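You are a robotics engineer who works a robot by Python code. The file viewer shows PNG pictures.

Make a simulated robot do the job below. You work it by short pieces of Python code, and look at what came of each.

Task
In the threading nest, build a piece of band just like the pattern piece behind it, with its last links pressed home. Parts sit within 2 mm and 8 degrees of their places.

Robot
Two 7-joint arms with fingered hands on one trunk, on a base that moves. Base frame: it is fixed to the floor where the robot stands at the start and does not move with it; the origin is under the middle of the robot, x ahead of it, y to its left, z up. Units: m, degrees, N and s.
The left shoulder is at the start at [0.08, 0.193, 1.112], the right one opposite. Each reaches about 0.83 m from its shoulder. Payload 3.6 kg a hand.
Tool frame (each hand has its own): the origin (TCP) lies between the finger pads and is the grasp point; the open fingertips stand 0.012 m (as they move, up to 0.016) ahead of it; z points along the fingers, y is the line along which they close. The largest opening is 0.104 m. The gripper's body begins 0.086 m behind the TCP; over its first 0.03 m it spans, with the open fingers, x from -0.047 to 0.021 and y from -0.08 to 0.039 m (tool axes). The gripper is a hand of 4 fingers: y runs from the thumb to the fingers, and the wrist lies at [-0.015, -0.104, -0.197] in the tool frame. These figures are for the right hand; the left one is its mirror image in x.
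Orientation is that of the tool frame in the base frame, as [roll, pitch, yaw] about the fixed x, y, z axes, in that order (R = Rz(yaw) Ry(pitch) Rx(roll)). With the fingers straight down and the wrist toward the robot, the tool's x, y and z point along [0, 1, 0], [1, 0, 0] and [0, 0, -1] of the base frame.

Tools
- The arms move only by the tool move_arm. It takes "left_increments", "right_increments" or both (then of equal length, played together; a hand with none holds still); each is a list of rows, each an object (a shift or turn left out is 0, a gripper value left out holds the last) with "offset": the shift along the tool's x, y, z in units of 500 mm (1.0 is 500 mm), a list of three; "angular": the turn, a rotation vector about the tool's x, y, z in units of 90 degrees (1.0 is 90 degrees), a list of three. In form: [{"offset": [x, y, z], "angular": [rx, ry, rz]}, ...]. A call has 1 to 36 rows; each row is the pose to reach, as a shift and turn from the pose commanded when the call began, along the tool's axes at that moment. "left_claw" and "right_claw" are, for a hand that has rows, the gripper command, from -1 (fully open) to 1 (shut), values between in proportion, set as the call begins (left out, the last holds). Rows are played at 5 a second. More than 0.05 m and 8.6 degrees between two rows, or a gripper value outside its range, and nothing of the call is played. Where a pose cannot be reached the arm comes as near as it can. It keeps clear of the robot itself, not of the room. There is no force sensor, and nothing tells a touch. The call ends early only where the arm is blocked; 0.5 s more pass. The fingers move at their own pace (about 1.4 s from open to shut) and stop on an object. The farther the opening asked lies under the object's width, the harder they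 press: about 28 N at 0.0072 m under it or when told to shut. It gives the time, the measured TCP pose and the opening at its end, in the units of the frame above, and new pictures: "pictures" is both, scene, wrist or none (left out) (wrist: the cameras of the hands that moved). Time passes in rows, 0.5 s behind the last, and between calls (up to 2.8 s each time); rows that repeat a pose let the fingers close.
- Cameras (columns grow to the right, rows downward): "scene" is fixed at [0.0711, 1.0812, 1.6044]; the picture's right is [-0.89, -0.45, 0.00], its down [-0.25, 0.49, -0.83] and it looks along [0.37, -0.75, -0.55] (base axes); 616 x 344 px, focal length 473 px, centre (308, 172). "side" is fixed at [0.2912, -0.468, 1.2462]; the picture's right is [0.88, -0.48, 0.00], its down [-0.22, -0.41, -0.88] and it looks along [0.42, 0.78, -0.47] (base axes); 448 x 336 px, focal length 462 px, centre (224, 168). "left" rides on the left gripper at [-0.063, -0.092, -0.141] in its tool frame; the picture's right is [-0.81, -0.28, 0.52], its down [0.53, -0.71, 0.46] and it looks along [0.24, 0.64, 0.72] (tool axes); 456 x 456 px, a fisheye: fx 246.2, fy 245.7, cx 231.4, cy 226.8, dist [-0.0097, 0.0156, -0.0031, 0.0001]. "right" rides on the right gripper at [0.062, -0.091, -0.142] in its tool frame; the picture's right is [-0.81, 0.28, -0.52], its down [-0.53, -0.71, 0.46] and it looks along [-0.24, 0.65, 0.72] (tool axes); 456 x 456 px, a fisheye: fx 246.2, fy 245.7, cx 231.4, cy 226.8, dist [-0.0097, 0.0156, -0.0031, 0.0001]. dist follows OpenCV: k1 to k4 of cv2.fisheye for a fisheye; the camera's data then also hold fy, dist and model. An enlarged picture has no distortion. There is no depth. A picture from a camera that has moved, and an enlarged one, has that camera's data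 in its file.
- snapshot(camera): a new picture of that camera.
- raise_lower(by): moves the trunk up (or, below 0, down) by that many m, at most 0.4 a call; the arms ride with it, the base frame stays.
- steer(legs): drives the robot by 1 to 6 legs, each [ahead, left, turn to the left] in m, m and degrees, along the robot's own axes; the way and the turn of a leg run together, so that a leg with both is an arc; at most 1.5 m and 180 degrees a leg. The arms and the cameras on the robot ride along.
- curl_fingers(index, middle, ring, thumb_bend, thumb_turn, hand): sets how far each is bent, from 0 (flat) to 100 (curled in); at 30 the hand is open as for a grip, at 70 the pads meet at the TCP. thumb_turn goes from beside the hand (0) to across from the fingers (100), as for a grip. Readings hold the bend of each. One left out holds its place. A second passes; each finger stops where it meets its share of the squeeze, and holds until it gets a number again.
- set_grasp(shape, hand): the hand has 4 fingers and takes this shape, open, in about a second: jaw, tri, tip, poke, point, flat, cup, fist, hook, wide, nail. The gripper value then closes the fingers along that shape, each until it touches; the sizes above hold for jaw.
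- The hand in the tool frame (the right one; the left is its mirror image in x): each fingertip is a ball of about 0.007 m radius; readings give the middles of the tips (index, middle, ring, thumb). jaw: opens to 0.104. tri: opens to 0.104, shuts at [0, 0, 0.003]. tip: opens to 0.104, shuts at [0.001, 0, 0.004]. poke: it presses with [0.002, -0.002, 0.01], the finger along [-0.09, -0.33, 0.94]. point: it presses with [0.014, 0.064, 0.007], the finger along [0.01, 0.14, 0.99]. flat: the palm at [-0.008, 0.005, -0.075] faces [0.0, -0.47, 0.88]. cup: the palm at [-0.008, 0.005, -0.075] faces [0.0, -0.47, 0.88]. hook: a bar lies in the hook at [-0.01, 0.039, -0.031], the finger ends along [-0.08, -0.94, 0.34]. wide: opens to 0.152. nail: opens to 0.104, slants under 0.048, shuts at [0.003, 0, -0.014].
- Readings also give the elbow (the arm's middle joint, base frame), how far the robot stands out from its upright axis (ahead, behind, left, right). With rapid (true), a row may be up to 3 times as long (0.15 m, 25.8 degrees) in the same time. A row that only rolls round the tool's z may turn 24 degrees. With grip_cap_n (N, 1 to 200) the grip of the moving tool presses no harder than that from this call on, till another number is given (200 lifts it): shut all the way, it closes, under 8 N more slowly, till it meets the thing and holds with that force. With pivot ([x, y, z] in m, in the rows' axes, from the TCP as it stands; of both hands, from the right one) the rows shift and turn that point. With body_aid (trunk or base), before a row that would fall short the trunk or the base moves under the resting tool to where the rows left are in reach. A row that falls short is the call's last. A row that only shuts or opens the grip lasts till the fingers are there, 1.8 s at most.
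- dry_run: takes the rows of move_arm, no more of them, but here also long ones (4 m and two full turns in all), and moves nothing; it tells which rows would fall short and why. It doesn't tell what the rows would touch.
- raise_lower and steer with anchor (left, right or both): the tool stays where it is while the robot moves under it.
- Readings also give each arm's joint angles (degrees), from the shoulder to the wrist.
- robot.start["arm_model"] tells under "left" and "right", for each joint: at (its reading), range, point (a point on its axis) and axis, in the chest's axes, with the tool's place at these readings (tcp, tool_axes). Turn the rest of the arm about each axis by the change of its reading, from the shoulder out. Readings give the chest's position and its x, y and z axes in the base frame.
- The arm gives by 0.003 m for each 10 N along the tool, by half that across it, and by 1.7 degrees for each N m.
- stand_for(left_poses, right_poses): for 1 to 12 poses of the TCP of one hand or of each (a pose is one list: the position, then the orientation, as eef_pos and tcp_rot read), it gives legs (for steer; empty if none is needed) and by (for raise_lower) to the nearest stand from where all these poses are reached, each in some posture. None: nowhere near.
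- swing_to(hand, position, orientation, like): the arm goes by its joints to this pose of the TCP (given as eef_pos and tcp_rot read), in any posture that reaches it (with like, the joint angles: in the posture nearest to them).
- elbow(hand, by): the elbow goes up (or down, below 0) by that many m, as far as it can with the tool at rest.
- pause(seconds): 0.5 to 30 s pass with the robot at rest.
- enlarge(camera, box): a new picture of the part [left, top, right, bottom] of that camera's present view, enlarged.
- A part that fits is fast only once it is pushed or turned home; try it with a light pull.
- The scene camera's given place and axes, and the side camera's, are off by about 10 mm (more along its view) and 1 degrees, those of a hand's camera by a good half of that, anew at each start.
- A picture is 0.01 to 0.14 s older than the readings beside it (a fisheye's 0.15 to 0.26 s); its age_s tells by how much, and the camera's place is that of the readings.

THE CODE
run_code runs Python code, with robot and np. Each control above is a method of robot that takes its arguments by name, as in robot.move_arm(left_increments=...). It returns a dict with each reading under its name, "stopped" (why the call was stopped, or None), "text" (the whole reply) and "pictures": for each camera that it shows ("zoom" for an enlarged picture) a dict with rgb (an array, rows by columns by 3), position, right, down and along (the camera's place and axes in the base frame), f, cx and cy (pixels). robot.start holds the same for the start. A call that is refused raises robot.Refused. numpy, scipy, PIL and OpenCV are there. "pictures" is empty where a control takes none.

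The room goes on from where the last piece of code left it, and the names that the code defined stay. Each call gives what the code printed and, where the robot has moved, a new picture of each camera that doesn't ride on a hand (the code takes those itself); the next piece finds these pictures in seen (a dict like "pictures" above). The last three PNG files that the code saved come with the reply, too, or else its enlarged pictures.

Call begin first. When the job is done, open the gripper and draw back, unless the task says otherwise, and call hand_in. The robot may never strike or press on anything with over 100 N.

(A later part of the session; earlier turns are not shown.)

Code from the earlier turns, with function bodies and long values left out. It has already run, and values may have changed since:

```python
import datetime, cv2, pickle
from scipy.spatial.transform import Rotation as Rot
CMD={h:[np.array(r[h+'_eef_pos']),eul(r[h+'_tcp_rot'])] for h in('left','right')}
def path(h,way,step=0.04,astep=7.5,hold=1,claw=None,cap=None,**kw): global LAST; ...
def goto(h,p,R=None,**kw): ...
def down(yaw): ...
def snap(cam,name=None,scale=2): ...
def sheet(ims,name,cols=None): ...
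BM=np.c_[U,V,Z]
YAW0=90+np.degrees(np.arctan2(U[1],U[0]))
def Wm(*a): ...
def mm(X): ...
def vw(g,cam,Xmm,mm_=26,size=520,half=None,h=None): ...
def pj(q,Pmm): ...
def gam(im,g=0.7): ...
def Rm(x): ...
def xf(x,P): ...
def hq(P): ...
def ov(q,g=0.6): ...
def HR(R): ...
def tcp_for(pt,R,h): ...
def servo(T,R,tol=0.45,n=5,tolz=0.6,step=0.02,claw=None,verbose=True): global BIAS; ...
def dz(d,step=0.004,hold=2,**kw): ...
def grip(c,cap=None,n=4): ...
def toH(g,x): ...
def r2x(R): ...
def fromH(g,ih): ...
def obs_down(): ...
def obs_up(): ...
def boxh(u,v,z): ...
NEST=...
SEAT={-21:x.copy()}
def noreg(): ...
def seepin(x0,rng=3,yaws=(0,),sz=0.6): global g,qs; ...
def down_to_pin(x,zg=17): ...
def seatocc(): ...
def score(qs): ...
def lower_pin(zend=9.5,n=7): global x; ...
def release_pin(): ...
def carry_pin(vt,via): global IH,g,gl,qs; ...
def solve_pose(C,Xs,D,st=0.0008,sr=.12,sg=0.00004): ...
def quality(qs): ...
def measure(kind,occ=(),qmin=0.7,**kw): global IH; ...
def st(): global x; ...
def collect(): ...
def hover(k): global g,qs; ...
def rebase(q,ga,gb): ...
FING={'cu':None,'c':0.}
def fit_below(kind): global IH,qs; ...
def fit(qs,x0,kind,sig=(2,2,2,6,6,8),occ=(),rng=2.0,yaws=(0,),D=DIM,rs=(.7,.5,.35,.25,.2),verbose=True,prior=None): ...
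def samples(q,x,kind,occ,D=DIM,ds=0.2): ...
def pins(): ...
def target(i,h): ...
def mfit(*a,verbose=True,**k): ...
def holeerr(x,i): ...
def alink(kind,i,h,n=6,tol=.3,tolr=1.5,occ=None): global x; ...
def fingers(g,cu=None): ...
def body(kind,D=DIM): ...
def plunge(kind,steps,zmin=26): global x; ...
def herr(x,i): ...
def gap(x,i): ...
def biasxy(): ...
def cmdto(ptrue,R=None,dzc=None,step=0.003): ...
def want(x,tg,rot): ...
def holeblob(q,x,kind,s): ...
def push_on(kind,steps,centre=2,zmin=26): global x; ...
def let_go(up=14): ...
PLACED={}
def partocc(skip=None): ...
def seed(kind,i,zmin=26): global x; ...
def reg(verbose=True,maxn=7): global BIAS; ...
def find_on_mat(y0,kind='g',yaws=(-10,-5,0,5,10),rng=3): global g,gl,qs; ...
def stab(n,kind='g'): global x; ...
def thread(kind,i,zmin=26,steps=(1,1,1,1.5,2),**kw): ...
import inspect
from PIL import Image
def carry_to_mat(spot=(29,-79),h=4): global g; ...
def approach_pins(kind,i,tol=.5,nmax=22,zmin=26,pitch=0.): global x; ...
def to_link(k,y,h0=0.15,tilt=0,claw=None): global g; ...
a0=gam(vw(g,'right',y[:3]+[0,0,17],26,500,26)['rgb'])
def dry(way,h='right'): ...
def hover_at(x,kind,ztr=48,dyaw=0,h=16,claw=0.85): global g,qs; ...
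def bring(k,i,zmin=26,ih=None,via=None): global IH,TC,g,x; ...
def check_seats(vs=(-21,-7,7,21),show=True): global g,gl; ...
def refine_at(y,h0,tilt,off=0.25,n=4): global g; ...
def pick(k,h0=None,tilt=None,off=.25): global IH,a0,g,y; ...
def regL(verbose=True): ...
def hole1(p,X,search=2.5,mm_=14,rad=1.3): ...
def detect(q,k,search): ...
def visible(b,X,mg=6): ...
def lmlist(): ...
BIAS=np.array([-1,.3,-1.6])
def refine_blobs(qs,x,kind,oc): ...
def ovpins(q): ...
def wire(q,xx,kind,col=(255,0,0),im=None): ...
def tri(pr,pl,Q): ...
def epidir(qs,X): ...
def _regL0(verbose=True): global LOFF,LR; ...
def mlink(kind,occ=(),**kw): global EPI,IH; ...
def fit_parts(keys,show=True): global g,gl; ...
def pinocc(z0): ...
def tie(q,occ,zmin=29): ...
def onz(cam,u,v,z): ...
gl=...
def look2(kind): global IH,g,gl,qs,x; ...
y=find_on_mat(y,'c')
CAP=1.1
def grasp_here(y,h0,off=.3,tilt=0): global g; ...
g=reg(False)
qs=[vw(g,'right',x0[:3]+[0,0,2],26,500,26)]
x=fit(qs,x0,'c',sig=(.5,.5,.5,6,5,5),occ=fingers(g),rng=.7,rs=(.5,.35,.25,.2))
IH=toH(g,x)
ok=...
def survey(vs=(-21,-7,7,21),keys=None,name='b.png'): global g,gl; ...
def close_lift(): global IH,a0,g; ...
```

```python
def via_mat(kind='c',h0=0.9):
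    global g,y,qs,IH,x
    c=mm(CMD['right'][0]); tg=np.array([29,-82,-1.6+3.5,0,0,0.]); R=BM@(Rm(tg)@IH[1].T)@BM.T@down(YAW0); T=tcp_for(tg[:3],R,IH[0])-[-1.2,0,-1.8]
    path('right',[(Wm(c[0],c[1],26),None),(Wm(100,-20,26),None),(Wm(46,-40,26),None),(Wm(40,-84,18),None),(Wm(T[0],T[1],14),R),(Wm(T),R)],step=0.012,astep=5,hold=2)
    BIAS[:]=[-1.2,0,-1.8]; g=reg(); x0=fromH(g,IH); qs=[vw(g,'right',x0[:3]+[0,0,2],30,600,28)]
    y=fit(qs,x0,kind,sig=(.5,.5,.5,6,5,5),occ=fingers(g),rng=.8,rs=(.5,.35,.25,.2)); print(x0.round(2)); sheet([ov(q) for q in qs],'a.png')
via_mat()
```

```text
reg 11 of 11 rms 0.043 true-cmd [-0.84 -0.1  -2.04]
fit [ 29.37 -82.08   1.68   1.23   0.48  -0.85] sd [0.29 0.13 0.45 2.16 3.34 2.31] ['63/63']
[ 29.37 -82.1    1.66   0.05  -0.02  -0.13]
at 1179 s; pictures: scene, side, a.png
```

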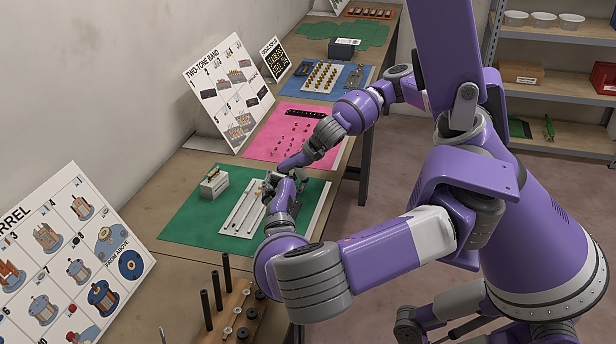

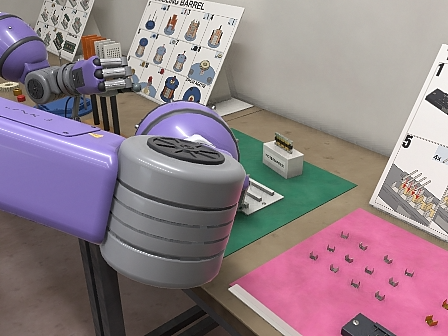

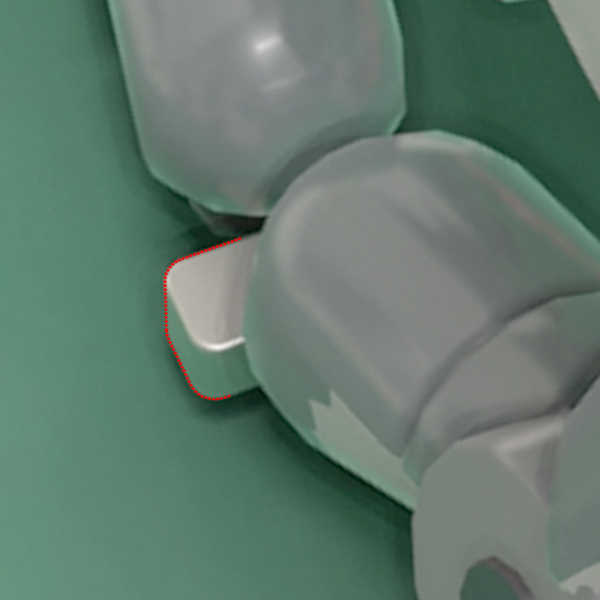

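```python
def regrasp(h0=.8):
    global y,g,IH,x,qs
    dz(-(y[2]+1.6)+.1,step=0.0012); grip(0.9,5,3); grip(0.85,5,2); FING['cu']=None; dz(8,step=0.004)
    y0=np.r_[y[:2],-1.6,0,0,y[5]]; y=hover_at(y0,'c',ztr=14,h=12); y=find_on_mat(y,'c'); assert quality(qs)>.8
    grasp_here(y,h0); grip(1.0,CAP,18); dz(3,step=0.002); dz(4,step=0.003)
    g=reg(False); FING.update(cu=8.25,c=-1.); IH=(np.array([-1.,3.1,.3]),Rm([0,0,0,-5,1,2.5])); x0=fromH(g,IH); qs=[vw(g,'right',x0[:3]+[0,0,2],26,500,26)]
    x=fit(qs,x0,'c',sig=(.5,.5,.5,6,5,5),occ=fingers(g),rng=.7,rs=(.5,.35,.25,.2)); IH=toH(g,x); print(IH[0].round(2),r2x(IH[1]).round(1)); sheet([ov(qs[0])],'a.png')
regrasp()
```

```text
w 0.006 [0.0037, 0.0099, -0.0146] [0.0021, -0.0107, -0.0148] [74.0, 93.0, 95.0, 50.0, 100.0]
w 0.0082 [0.0039, 0.0112, -0.0146] [0.0022, -0.012, -0.015] [74.0, 93.0, 95.0, 50.0, 100.0]
reg 11 of 11 rms 0.067 true-cmd [-1.43  0.11 -1.69]
fit [ 29.43 -82.3   -1.6   -0.     0.     0.08] sd [0.19 0.06 0.05 0.1  0.1  2.56] ['78/78']
fit [ 29.53 -82.32  -1.6   -0.     0.01   1.43] sd [0.21 0.06 0.05 0.1  0.1  2.99] ['78/78']
 servo err [ 0.43  0.62 -0.22]
 servo err [-0.37 -0.66 -0.26]
 servo err [-0.27 -0.78 -0.3 ]
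reg 9 of 9 rms 0.035 true-cmd [-1.25  0.75 -2.04]
 at link [-0.13 -0.64  0.61]
 at link [-0.32  0.31 -0.  ]
w 0.0029 [0.0045, 0.0072, -0.0137] [0.002, -0.0103, -0.0163] [75.0, 94.0, 96.0, 50.0, 100.0]
fit [ 29.07 -82.48   4.53 -10.93   1.42  -5.15] sd [0.39 0.24 0.45 4.25 4.6  5.13] ['50/62']
[-0.9   3.57  0.3 ] [-10.8   1.7  -6.7]
at 1195 s; pictures: scene, side, a.png
```

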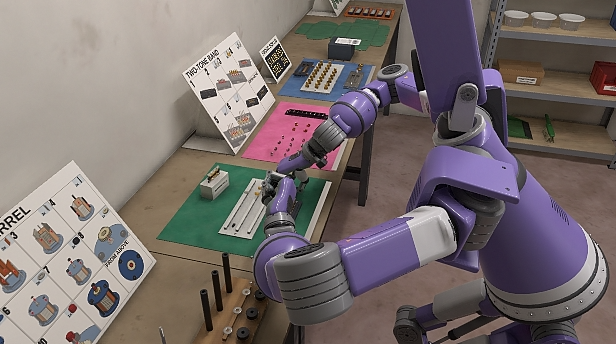

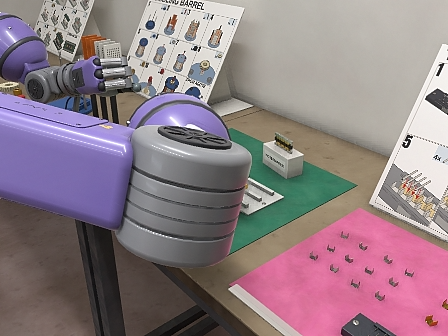

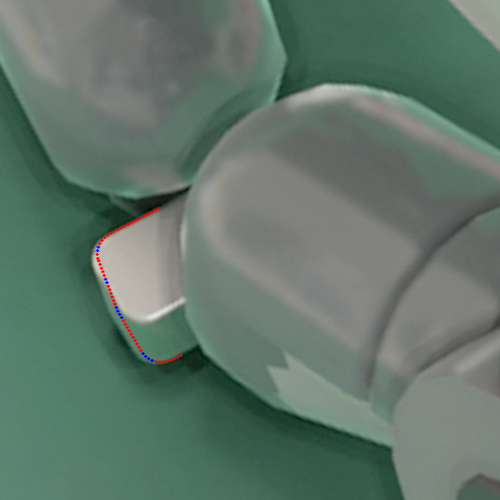

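```python
dz(6,step=.003); robot.pause(seconds=1.0); IH=(np.array([-.9,3.6,0.]),Rm([0,0,0,-20,1,0])); im=look2('c'); Image.fromarray(im).save('a.png')
```

```text
1.93 [ 29.8 -82.4  10.  -12.3  -5.5  -2.5] [-0.1  3.7 -0. ] [-12.  -5.  -4.] h 1.9570998783055096
at 1197 s; pictures: scene, side, a.png
```

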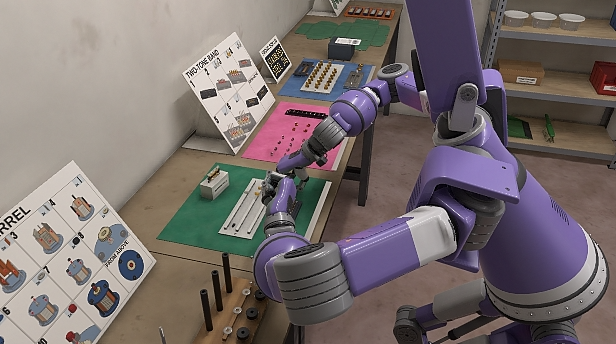

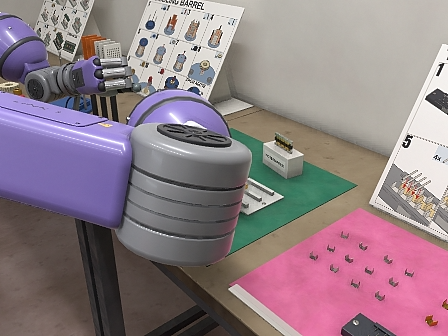

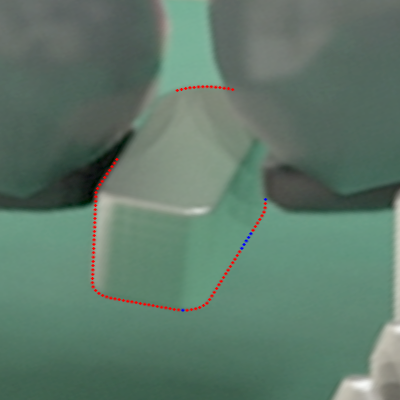

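```python
bring('c3',4,zmin=29,ih=(IH[0]+[0,0,-.1],Rm([0,0,0,-14,-4,-3]))); seed('c',4,zmin=29)
assert IH[0][2]>-1.0
ok=thread('c',4,tol=.38,nmax=22,steps=(1,1,1),zmin=29); print(ok)
```

```text
[ 0.62  7.15 41.71 -2.1  -1.53 -1.21] [0.94, 0.97] IH [-0.38  3.51 -0.42] [-16.   -5.5  -4.2] t-c [-0.33  0.28 -1.93] epi 0.15 tie [([0.05, -0.03], 235), ([0.02, 0.01], 438)]
[-0.11  6.07 40.23  0.06  0.25  0.25] [1.0, 0.94] IH [-0.21  3.47 -0.57] [-16.1  -5.3  -4. ] t-c [-0.93 -0.36 -1.96] epi 0.0 tie [([0.06, -0.05], 252), ([0.01, 0.05], 458)]
[-0.25  7.1  39.24 -0.73 -0.27  0.18] [1.0, 0.98] IH [-0.25  3.46 -0.42] [-16.9  -5.6  -4.1] t-c [-0.52 -0.24 -2.  ] epi 0.0 tie [([0.03, -0.02], 240), ([-0.01, 0.05], 485)]
[-0.07  6.24 37.3  -0.36 -0.21  0.21] [0.98, 0.98] IH [-0.17  3.47 -0.54] [-17.1  -5.8  -4.1] t-c [-0.72 -0.95 -2.37] epi 0.0 tie [([0.08, -0.04], 231), ([0.01, 0.06], 480)]
[ 0.08  6.19 35.4  -0.24 -0.03  0.41] q 0.97 IH [-0.3  3.5 -0.3] [-17.  -5.  -4.] t-c [-0.43 -1.08 -2.5 ] err 0.84 gap 2.45 [  4.5   7.2 -13.7   2.6 -10.3 -15.1]
[-0.24  7.19 35.32 -0.22  0.23  0.39] q 0.98 IH [-0.3  3.5 -0.4] [-17.  -5.  -4.] t-c [-0.87 -0.34 -2.19] err 0.30 gap 2.37 [  4.5   7.2 -13.7   2.6 -10.3 -15.1]
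[-0.21  7.19 34.14  0.32  0.11  0.38] q 0.93 IH [-0.2  3.5 -0.5] [-16.  -5.  -4.] t-c [-0.65 -0.44 -2.23] err 0.27 gap 1.18 [  4.5   7.2 -13.7   2.6 -10.3 -15.1]
[-0.2   7.18 32.89 -0.43  0.29  0.12] q 0.99 IH [-0.2  3.4 -0.6] [-17.  -5.  -4.] t-c [-0.66 -0.42 -2.38] err 0.25 gap -0.07 [  4.5   7.2 -13.7   2.6 -10.3 -15.1]
READY err 0.25 gap -0.07
[-0.23  7.2  31.79 -0.51  0.16  0.18] [1.0, 0.95] IH [-0.28  3.45 -0.42] [-17.2  -5.3  -4.2] t-c [-0.58 -0.36 -2.64] epi 0.0 tie [([0.02, -0.03], 219), ([0.02, 0.08], 443)]
[-0.25  7.19 30.68 -0.2   0.27 -0.01] [1.0, 0.92] IH [-0.21  3.4  -0.59] [-16.9  -5.3  -4.4] t-c [-0.71 -0.44 -2.57] epi 0.0 tie [([0.02, -0.09], 220), ([-0.0, -0.05], 421)]
[-0.29  7.19 29.66  0.14 -0.29 -0.28] [0.97, 0.97] IH [-0.23  3.4  -0.45] [-16.6  -5.9  -4.5] t-c [-0.74 -0.4  -2.73] epi 0.0 tie [([-0.03, -0.09], 221), ([-0.03, 0.04], 413)]
True
at 1210 s; pictures: scene, side, a.png
```

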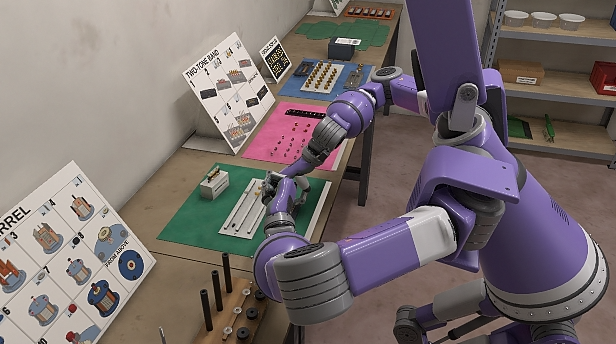

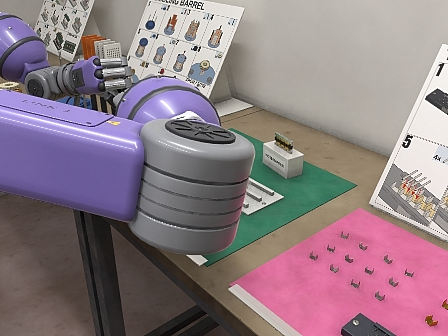

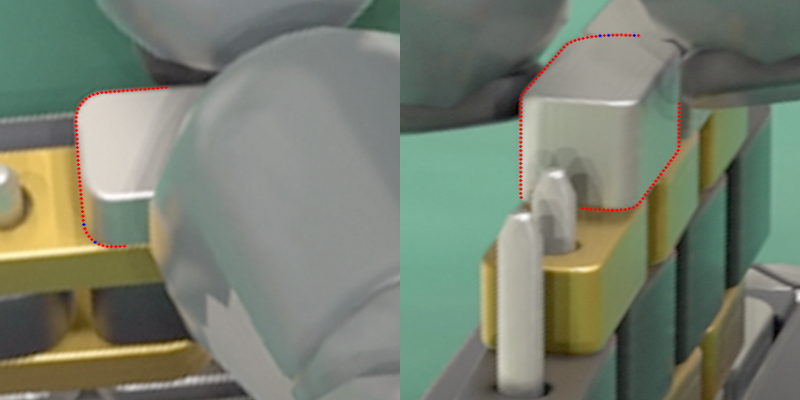

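```python
let_go(); PLACED['c3']=np.array([0,7.1,28.9,0,0,0.]); survey(vs=(21,),keys=['c1','c2','c3','g6','k4'])
FING['cu']=None; y=hover('c4'); print(y.round(2),quality(qs)); sheet([ov(qs[0])],'a.png')
```

```text
w 0.0058 [0.0039, 0.0092, -0.0139] [0.0027, -0.0117, -0.0148] [75.0, 93.0, 95.0, 50.0, 100.0]
w 0.0091 [0.003, 0.0114, -0.0142] [0.0028, -0.0123, -0.0147] [74.0, 93.0, 95.0, 50.0, 100.0]
c1 [ -0.16 -20.93  28.79   0.24   2.51  -0.44] [(165, 174), (72, 85)]
c2 [-0.15 -7.27 28.83 -0.28  2.09 -0.47] [(178, 188), (86, 87)]
c3 [-0.17  7.03 28.85 -0.22  0.8  -0.68] [(181, 188), (115, 126)]
g6 [ 0.05 13.76 24.78 -0.71  0.18 -1.33] [(133, 141), (76, 78)]
k4 [-0.14 20.67 17.68 -1.99 -0.97  2.32] [(97, 149), (127, 141)]
v [-24.48 -17.48 -10.75  -3.75   3.53  10.53  17.42  24.42] u [-0.27 -0.25  0.05  0.06  0.01 -0.01 -0.08 -0.09] z [32.94 32.94 32.94 32.93 32.94 32.93 32.92 32.95]
reg 9 of 10 rms 0.065 true-cmd [-1.12  0.2  -2.66]
fit [146.99 -42.03  10.27  -0.    -0.    90.5 ] sd [0.05 0.12 0.05 0.1  0.1  1.86] ['81/83']
[146.99 -42.03  10.27  -0.    -0.    90.5 ] 0.9759036144578314
at 1219 s; pictures: scene, side, b.png, a.png
```

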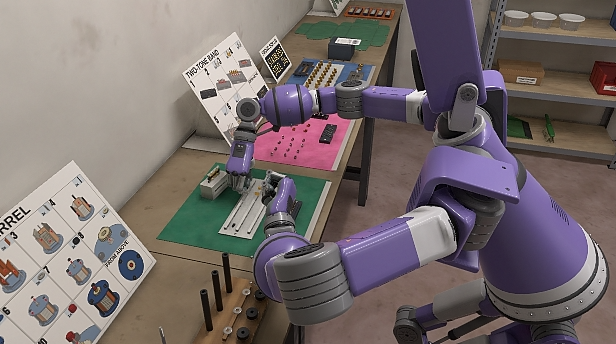

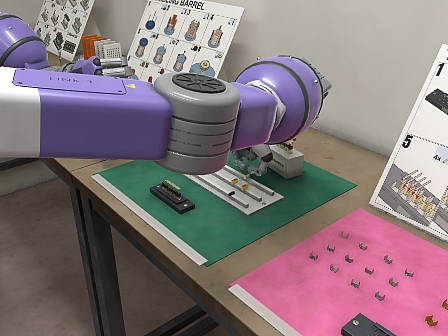

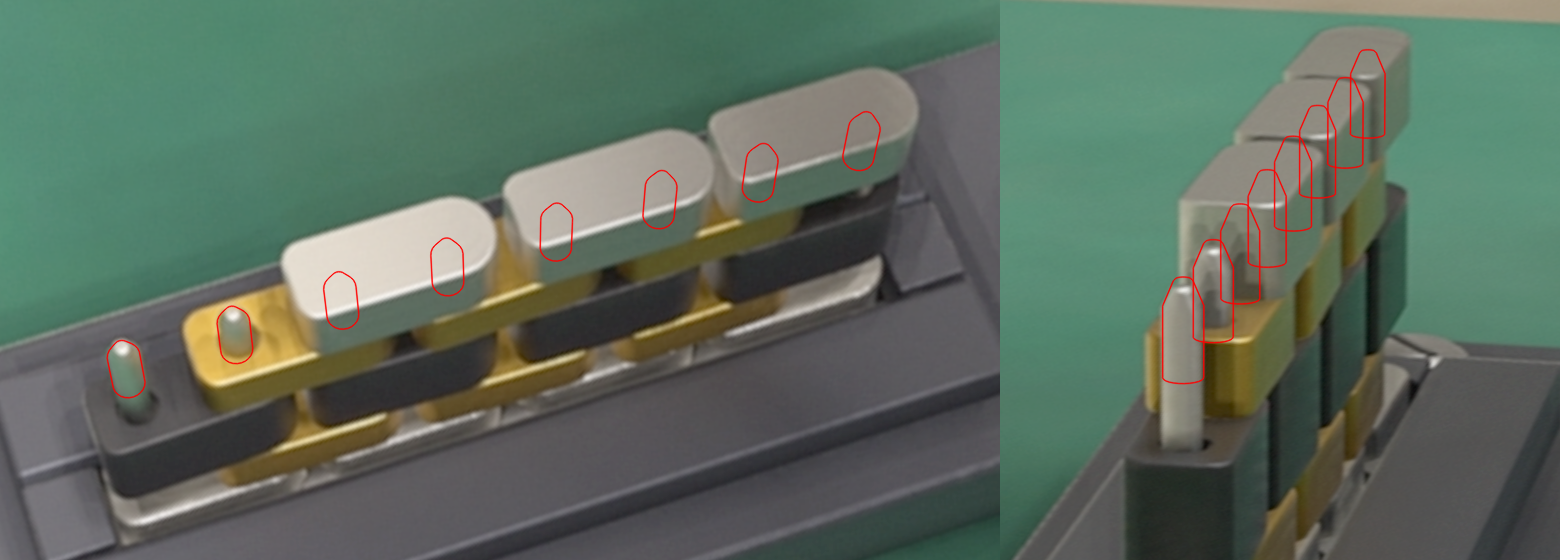

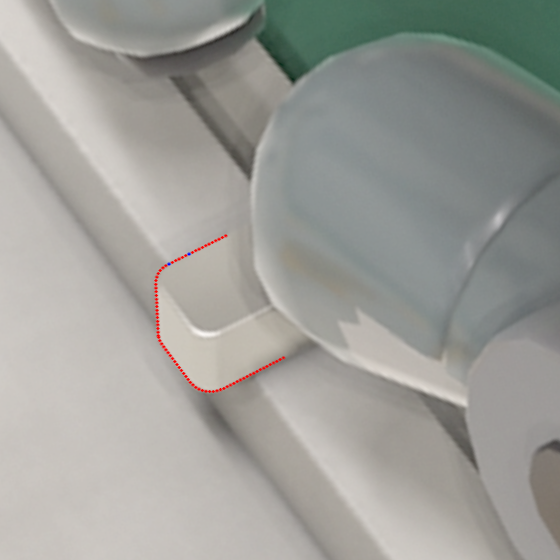

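```python
y=np.array([147,-42.05,10.27,0,0,90.2]); grasp_here(y,1.0); grip(1.0,CAP,18); dz(3,step=0.002); dz(4,step=0.003); FING.update(cu=8.25,c=-1.2)
IH=(np.array([-1.,2.8,-.3]),Rm([0,0,0,-18,0,3])); a0=look2('c'); Image.fromarray(np.hstack([a0,gam(qs[0]['rgb'])[80:480,80:480]])).save('a.png')
```

```text
servo err [-0.34  0.47 -0.2 ]
reg 9 of 10 rms 0.061 true-cmd [-0.48  0.   -1.87]
 at link [-0.58  0.39 -0.2 ]
 at link [-0.32 -0.28 -0.02]
w 0.0018 [0.0042, 0.0073, -0.0144] [0.0023, -0.0098, -0.0145] [75.0, 94.0, 96.0, 50.0, 100.0]
1.73 [147.4 -42.9  15.9  -2.1  -6.8  90.9] [-1.6  3.2  0.1] [-7.  2.  0.] h 7.767509851291852
at 1228 s; pictures: scene, side, a.png
```

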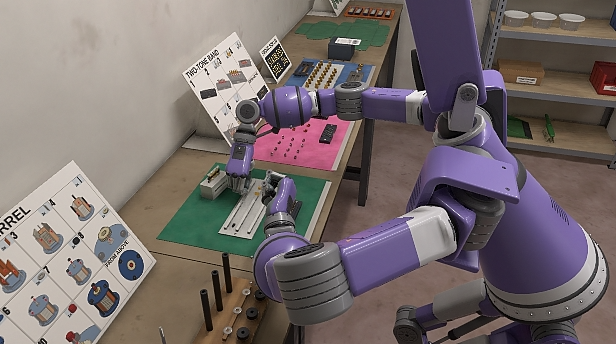

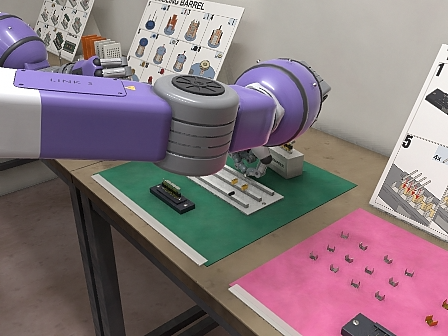

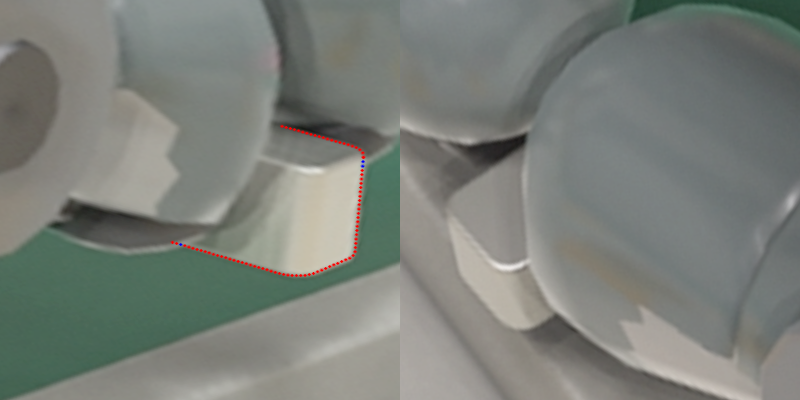

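```python
exec(inspect.getsource(bring).replace('30,30),34)','30,30),39)'))
bring('c4',6,zmin=29,ih=(np.array([-1.1,3.,-.1]),Rm([0,0,0,-10,1,2]))); seed('c',6,zmin=29); sheet([ov(q) for q in qs],'a.png')
assert IH[0][2]>-1.0
ok=thread('c',6,tol=.38,nmax=22,steps=(1,1,1),zmin=29); print(ok)
```

```text
[-0.37 20.38 41.26 -4.29 -2.35  1.85] [1.0, 0.97] IH [-1.24  2.5  -0.8 ] [-14.2  -1.6   3.8] t-c [-1.34 -0.17 -1.92] epi 0.15 tie [([-0.06, -0.13], 98), ([-0.02, 0.02], 522)]
[ 0.75 20.16 39.86 -0.1   0.21 -0.19] [1.0, 0.94] IH [-0.99  2.38 -0.82] [-14.2  -1.5   3.7] t-c [-1.07 -0.48 -2.45] epi 0.0 tie [([-0.13, -0.05], 88), ([-0.04, 0.03], 554)]
[-0.81 22.13 38.91 -0.52 -0.31 -0.16] [1.0, 0.97] IH [-1.13  2.35 -0.55] [-14.8  -1.9   3.7] t-c [-1.47  0.64 -2.69] epi 0.0 tie [([-0.25, -0.07], 61), ([-0.02, 0.04], 524)]
[-0.56 21.05 37.68  0.24 -0.67  0.06] [1.0, 0.99] IH [-1.05  2.31 -0.7 ] [-14.4  -2.4   3.5] t-c [-1.83  0.13 -2.37] epi 0.0 tie [([-0.24, -0.08], 75), ([-0.03, 0.04], 519)]
[-0.28 20.61 35.34 -0.11  0.01  0.26] q 0.97 IH [-1.   2.3 -0.8] [-15.  -2.   4.] t-c [-1.65 -0.25 -2.47] err 0.37 gap 2.38 [  3.7   6.9 -13.    2.3  -9.8 -14.5]
[-0.35 20.67 34.33 -0.16  0.19  0.16] q 0.98 IH [-1.1  2.3 -0.7] [-15.  -2.   4.] t-c [-1.5   0.09 -2.56] err 0.37 gap 1.37 [  3.7   6.9 -13.    2.3  -9.8 -14.5]
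[-0.37 20.75 33.87  0.47  0.21  0.15] q 0.97 IH [-1.1  2.3 -0.8] [-14.  -1.   4.] t-c [-1.43  0.11 -1.92] err 0.33 gap 0.92 [  3.7   6.9 -13.    2.3  -9.8 -14.5]
[-0.44 20.79 33.24 -0.09  0.13  0.28] q 0.99 IH [-1.2  2.3 -0.6] [-15.  -2.   4.] t-c [-1.49  0.1  -1.99] err 0.38 gap 0.29 [  3.7   6.9 -13.    2.3  -9.8 -14.5]
READY err 0.38 gap 0.29
[-0.4  20.69 32.14 -0.24  0.08  0.07] [1.0, 1.0] IH [-1.16  2.32 -0.58] [-14.9  -1.6   3.4] t-c [-1.42 -0.04 -2.07] epi 0.0 tie [([-0.25, -0.07], 72), ([-0.05, 0.07], 357)]
[-0.28 20.71 30.76  0.26 -0.3  -0.13] [1.0, 0.93] IH [-1.01  2.31 -0.75] [-14.4  -2.    3.3] t-c [-1.49  0.04 -2.28] epi 0.0 tie [([-0.23, -0.09], 70), ([0.04, -0.04], 319)]
[-0.36 20.99 29.82 -0.27 -0.05  0.01] [0.98, 0.93] IH [-1.13  2.58 -0.64] [-15.   -1.8   3.4] t-c [-1.47  0.08 -2.39] epi 0.0 tie [([0.04, -0.09], 70), ([0.06, -0.02], 303)]
True
at 1249 s; pictures: scene, side, a.png
```

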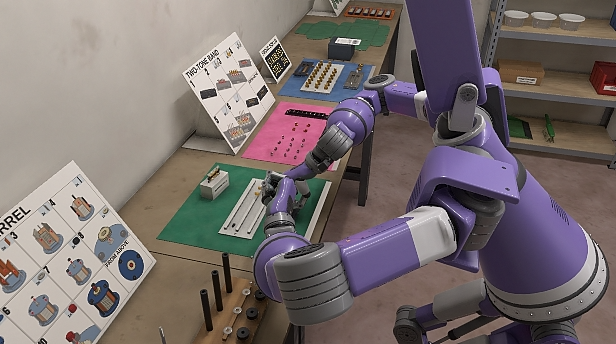

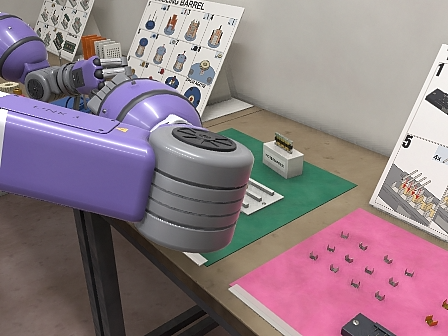

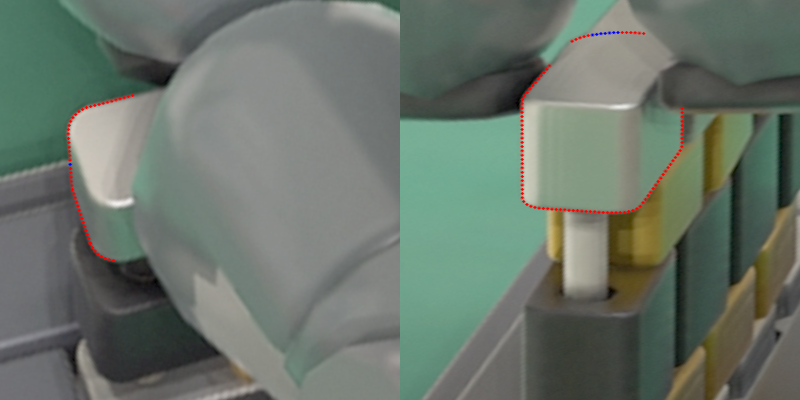

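```python
let_go(); PLACED['c4']=np.array([-.1,21.,28.9,0,0,0.]); robot.pause(seconds=.5); fit_parts(['c1','c2','c3','c4'])
BEFORE={k:PLACED[k].copy() for k in('c1','c2','c3','c4')}
Q=[vw(g,'right',(0,0,24),64,1000,52,h=600),vw(gl,'left',(0,0,24),34,600,22)]; Image.fromarray(np.hstack([gam(q['rgb']) for q in Q])).save('b.png')
```

```text
w 0.0054 [0.0043, 0.0105, -0.0132] [0.0023, -0.0098, -0.0145] [74.0, 93.0, 96.0, 50.0, 100.0]
w 0.008 [0.0025, 0.0104, -0.0134] [0.0022, -0.0122, -0.0151] [74.0, 93.0, 95.0, 50.0, 100.0]
c1 [ -0.21 -20.89  28.81   0.29   2.75  -0.41] [(166, 172), (68, 85)]
c2 [-0.2  -7.28 28.85 -0.15  1.84 -0.36] [(183, 188), (88, 89)]
c3 [-0.24  7.15 28.87 -0.32  1.04 -0.02] [(184, 188), (88, 91)]
c4 [-0.29 21.06 28.87 -1.24  1.17 -0.33] [(182, 189), (136, 139)]
at 1254 s; pictures: scene, side, a.png, b.png
```

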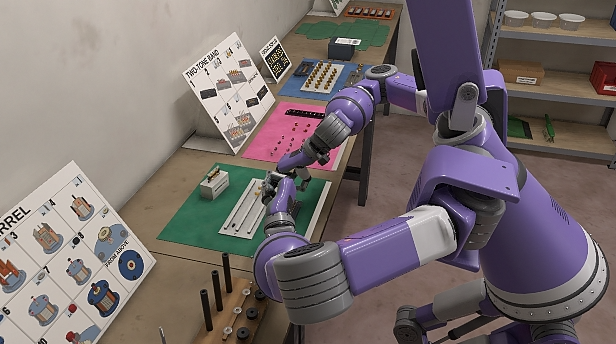

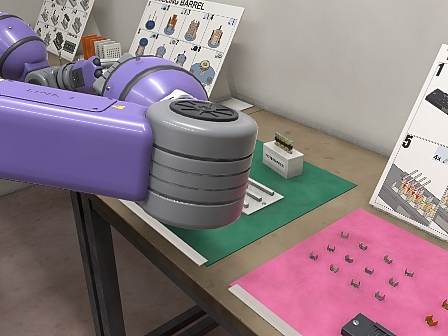

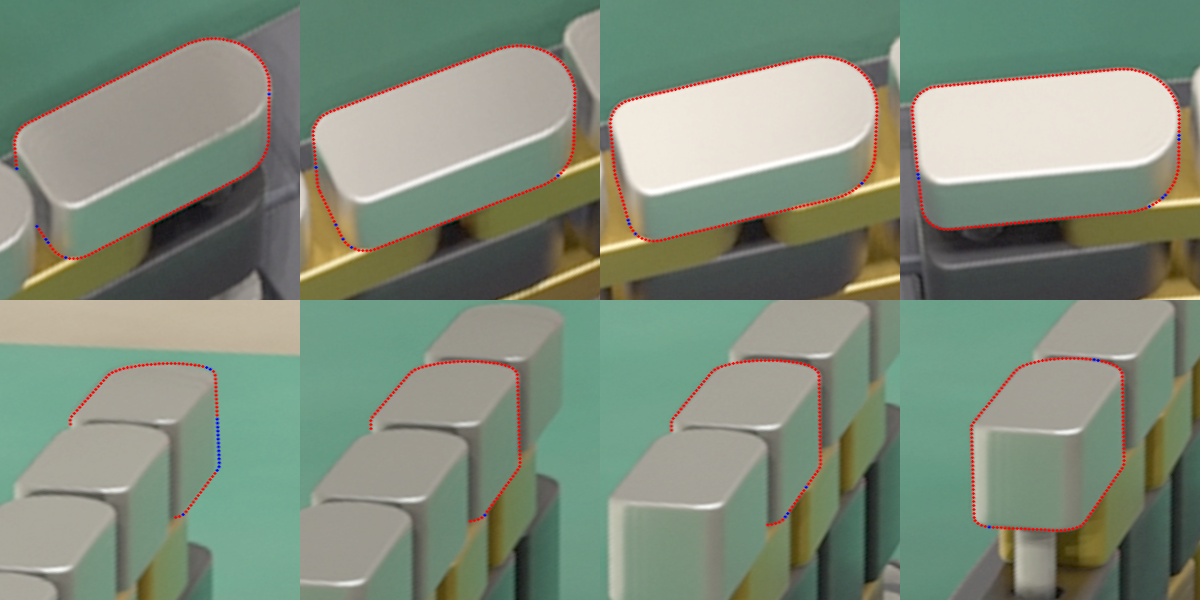

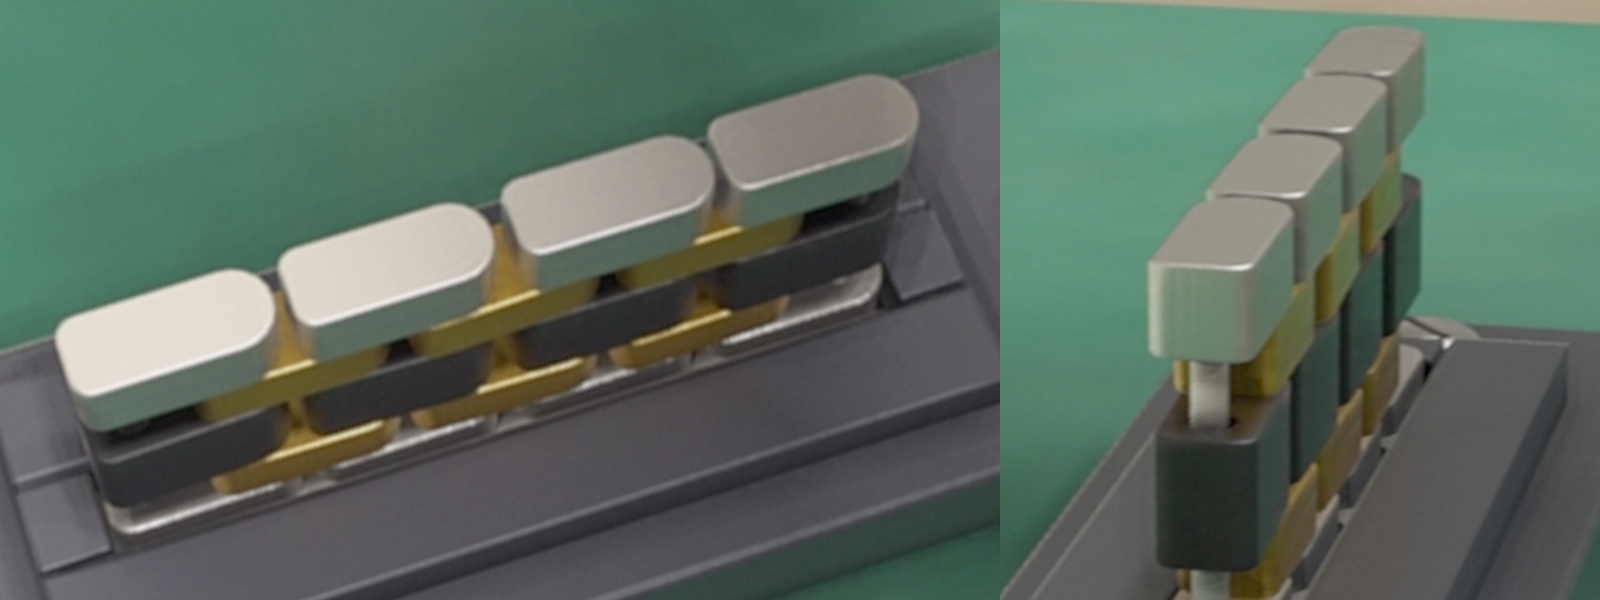

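```python
goto('right',Wm(10,-30,85),down(YAW0),step=0.02,hold=1)
LAST=robot.set_grasp(shape='poke',hand='right'); print(LAST['right_fingertips'],LAST['right_bend'])
goto('right',Wm(1,-20,62),down(YAW0+90),step=0.02,astep=7,hold=3); print(LAST['right_fingertips'],LAST['right_bend'],LAST['right_shape'])
gl=regL(); b=snap('right')
Image.fromarray(np.hstack([gam(vw(gl,'left',(0,-20,60),110,800,60)['rgb']),gam(cv2.resize(b['rgb'],(800,800),interpolation=cv2.INTER_CUBIC))])).save('a.png')
```

```text
[[0.002, 0.0021, 0.0034], [-0.0089, -0.0037, -0.042], [-0.0268, -0.0072, -0.0497], [0.0124, 0.0, -0.0371]] [70.0, 90.0, 91.0, 100.0, 92.0]
[[0.0017, 0.0004, 0.0028], [-0.0091, -0.0045, -0.047], [-0.0255, -0.0076, -0.0549], [0.0058, -0.0033, -0.0403]] [71.0, 93.0, 95.0, 100.0, 100.0] poke
regL 7 of 7 [0.01 0.01 0.03 0.02 0.04 0.04 0.01] cam [-48.64 242.33  97.29]
at 1260 s; pictures: scene, side, a.png
```

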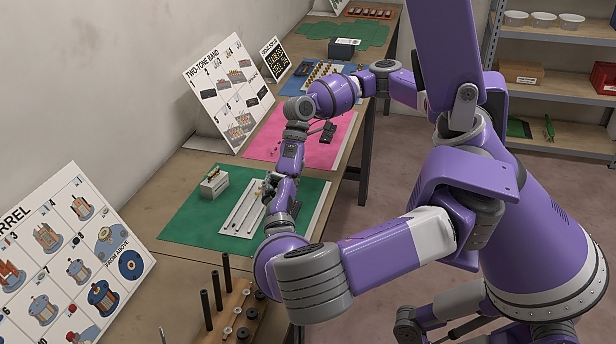

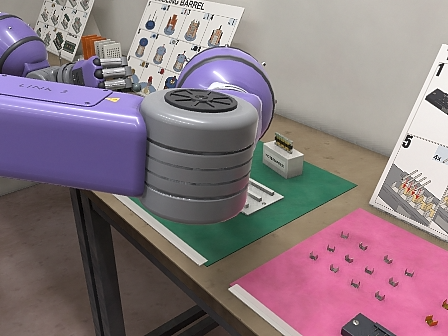

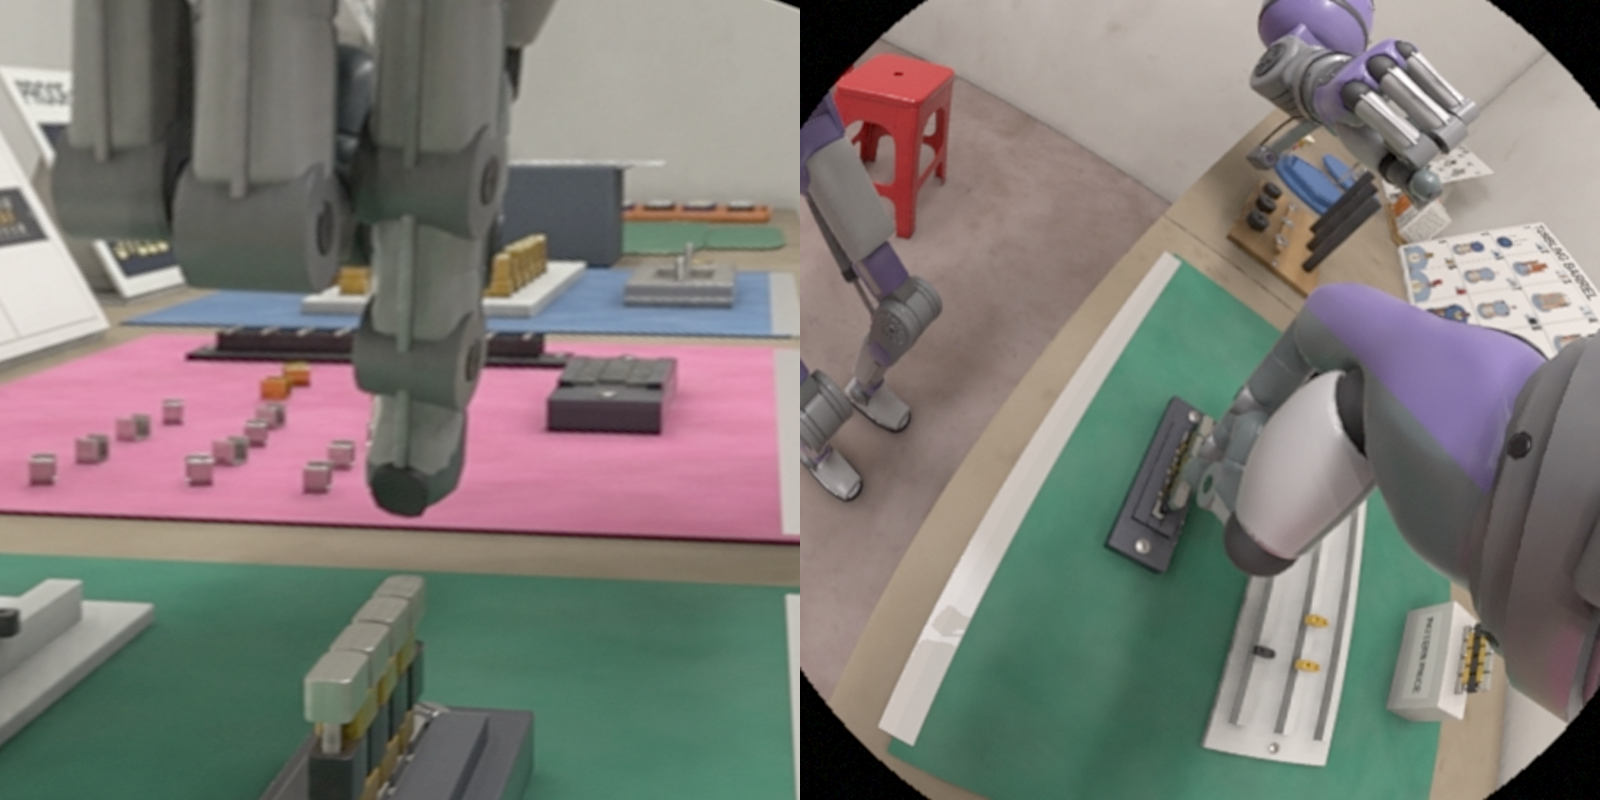

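```python
BIAS=np.array([-.8,.3,-2.]); SKIP={'sL'}
try: g=reg()
except Exception as e: print(e); SKIP=set(); g=reg()
p=mm(g['p']); c=mm(g['p']+g['R']@np.array([.002,0,.005])); print(p.round(2),c.round(2))
Q=[vw(g,'right',c,44,700,40),vw(gl,'left',c,44,700,26)]
ims=[]
for q in Q:
    im=gam(q['rgb']).copy()
    for t,col in(([.002,.001,.003],(255,0,0)),([.002,-.002,.010],(0,0,255))):
        pp=pj(q,np.array([mm(g['p']+g['R']@np.array(t))]))[0]; cv2.circle(im,(int(pp[0]),int(pp[1])),4,col,-1)
    ims.append(im)
Image.fromarray(np.hstack(ims)).save('a.png')
```

```text
reg 8 of 8 rms 0.068 true-cmd [-1.02  1.75 -3.3 ]
[ -0.02 -18.25  58.7 ] [ -1.98 -18.22  53.69]
at 1260 s; pictures: a.png
```

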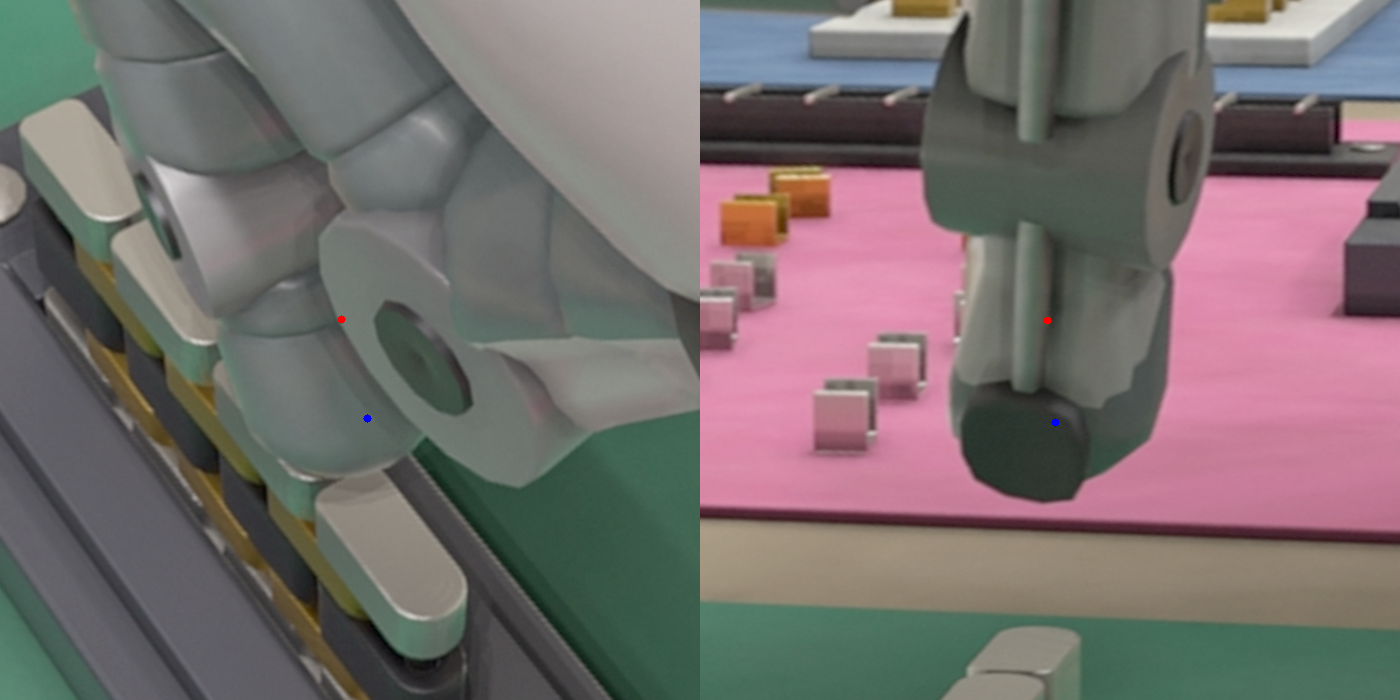

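```python
r=tri((334,367),(358,388),Q); print(r); PB=HR(g['R']).T@(r[0]-mm(g['p'])); print('ball in H',PB.round(2))
ims=[]
for q in Q:
    im=gam(q['rgb']).copy(); pp=pj(q,np.array([r[0]]))[0]; cv2.circle(im,(int(pp[0]),int(pp[1])),int(7*700/44),(255,0,0),1); ims.append(im)
z=robot.enlarge(camera='scene',box=[255,160,315,215])['pictures']['zoom']['rgb']
Image.fromarray(np.hstack(ims)).save('a.png'); Image.fromarray(cv2.resize(z,None,fx=2,fy=2,interpolation=cv2.INTER_CUBIC)).save('b.png')
```

```text
(array([ -2.64, -17.34,  51.44]), -0.03, array([-0.9 , -0.08, -0.43]))
ball in H [ 0.87  2.67 -7.25]
at 1260 s; pictures: a.png, b.png
```

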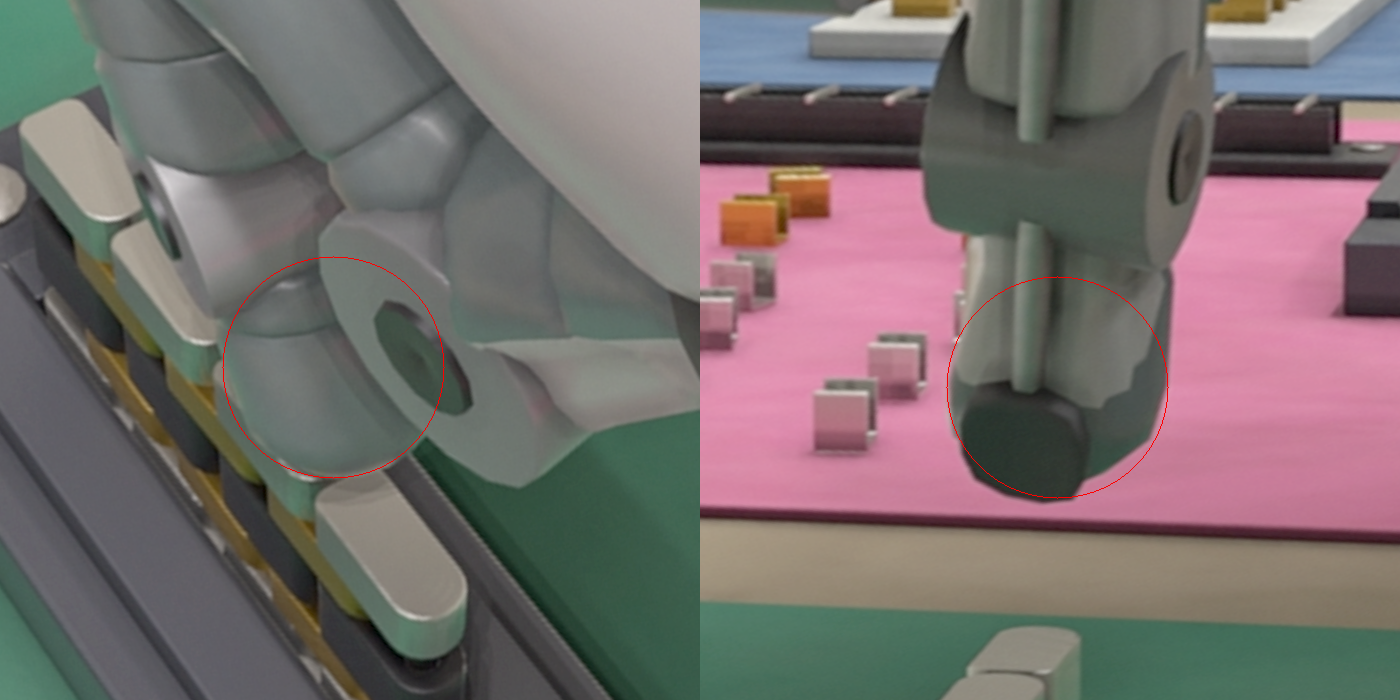

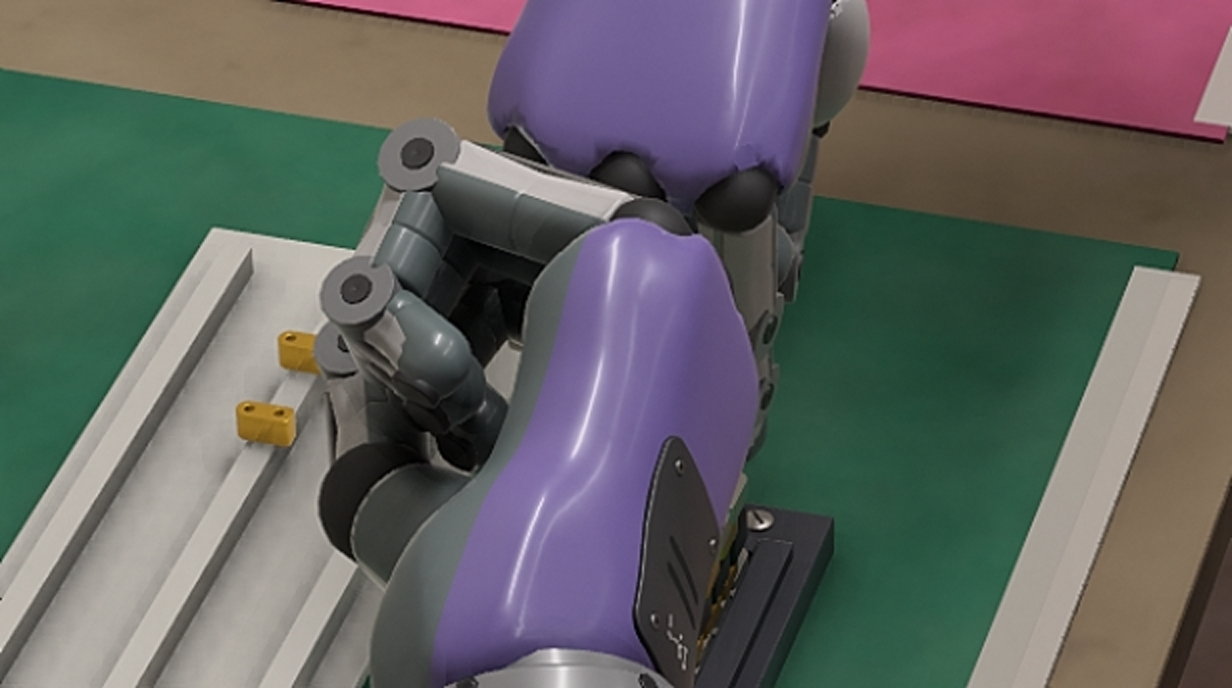

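```python
RP=down(YAW0+90); PB=np.array([0.9,2.65,-7.25])
def ball(): return mm(g['p'])+HR(g['R'])@PB
def pview(k):
    global gl
    gl=regL(False); c=PLACED[k][:3]+[0,0,2]; return np.vstack([gam(vw(gl,'left',c,34,400,20,h=440)['rgb']),gam(vw(g,'right',c,40,400,36,h=400)['rgb'])])
def pstate(tag=''):
    global g
    g=reg(False); tc_=mm(g['p'])-mm(CMD['right'][0]); rv=np.degrees(Rot.from_matrix(BM.T@g['R']@CMD['right'][1].T@BM).as_rotvec())
    print(tag,'cmd',mm(CMD['right'][0]).round(1),'ball',ball().round(2),'t-c',tc_.round(2),'rot',rv.round(2),'tip',np.round(np.array(LAST['right_fingertips'][0])*1000,1),LAST['right_bend'][0]); return tc_
def over_cap(k,h=3,dv=-1.):
    global g
    c=mm(CMD['right'][0]); B=np.array([PLACED[k][0]-.1,PLACED[k][1]+dv,33.85+7+h]); T=tcp_for(B,RP,PB)
    goto('right',Wm(T-BIAS+[0,0,4]),RP,step=.008,hold=1)
    g=servo(T,RP,tol=.6,n=5,tolz=.8,step=.004); return pstate('over')
BIAS=np.array([-1,1.5,-3.]); t0=over_cap('c2'); ims=[pview('c2')]
for j in range(2): dz(-2,step=.001); pstate(); ims.append(pview('c2'))
Image.fromarray(np.hstack(ims)).save('a.png')
```

```text
servo err [-0.41  0.96 -0.03]
 servo err [-0.   -0.03  0.75]
over cmd [ 3.  -9.8 54.1] ball [-0.29 -8.26 43.24] t-c [-0.67  0.62 -3.6 ] rot [ 0.21 -0.32 -0.26] tip [1.7 0.4 2.8] 71.0
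 cmd [ 3.  -9.8 52.1] ball [-0.19 -7.9  41.31] t-c [-0.59  0.97 -3.52] rot [ 0.25 -0.5  -0.31] tip [1.7 0.4 2.8] 71.0
 cmd [ 3.  -9.8 50.1] ball [-0.29 -7.55 40.32] t-c [-0.68  1.31 -2.51] rot [ 0.27 -0.37 -0.26] tip [ 2.7 -0.7  3. ] 71.0
at 1264 s; pictures: scene, side, a.png
```

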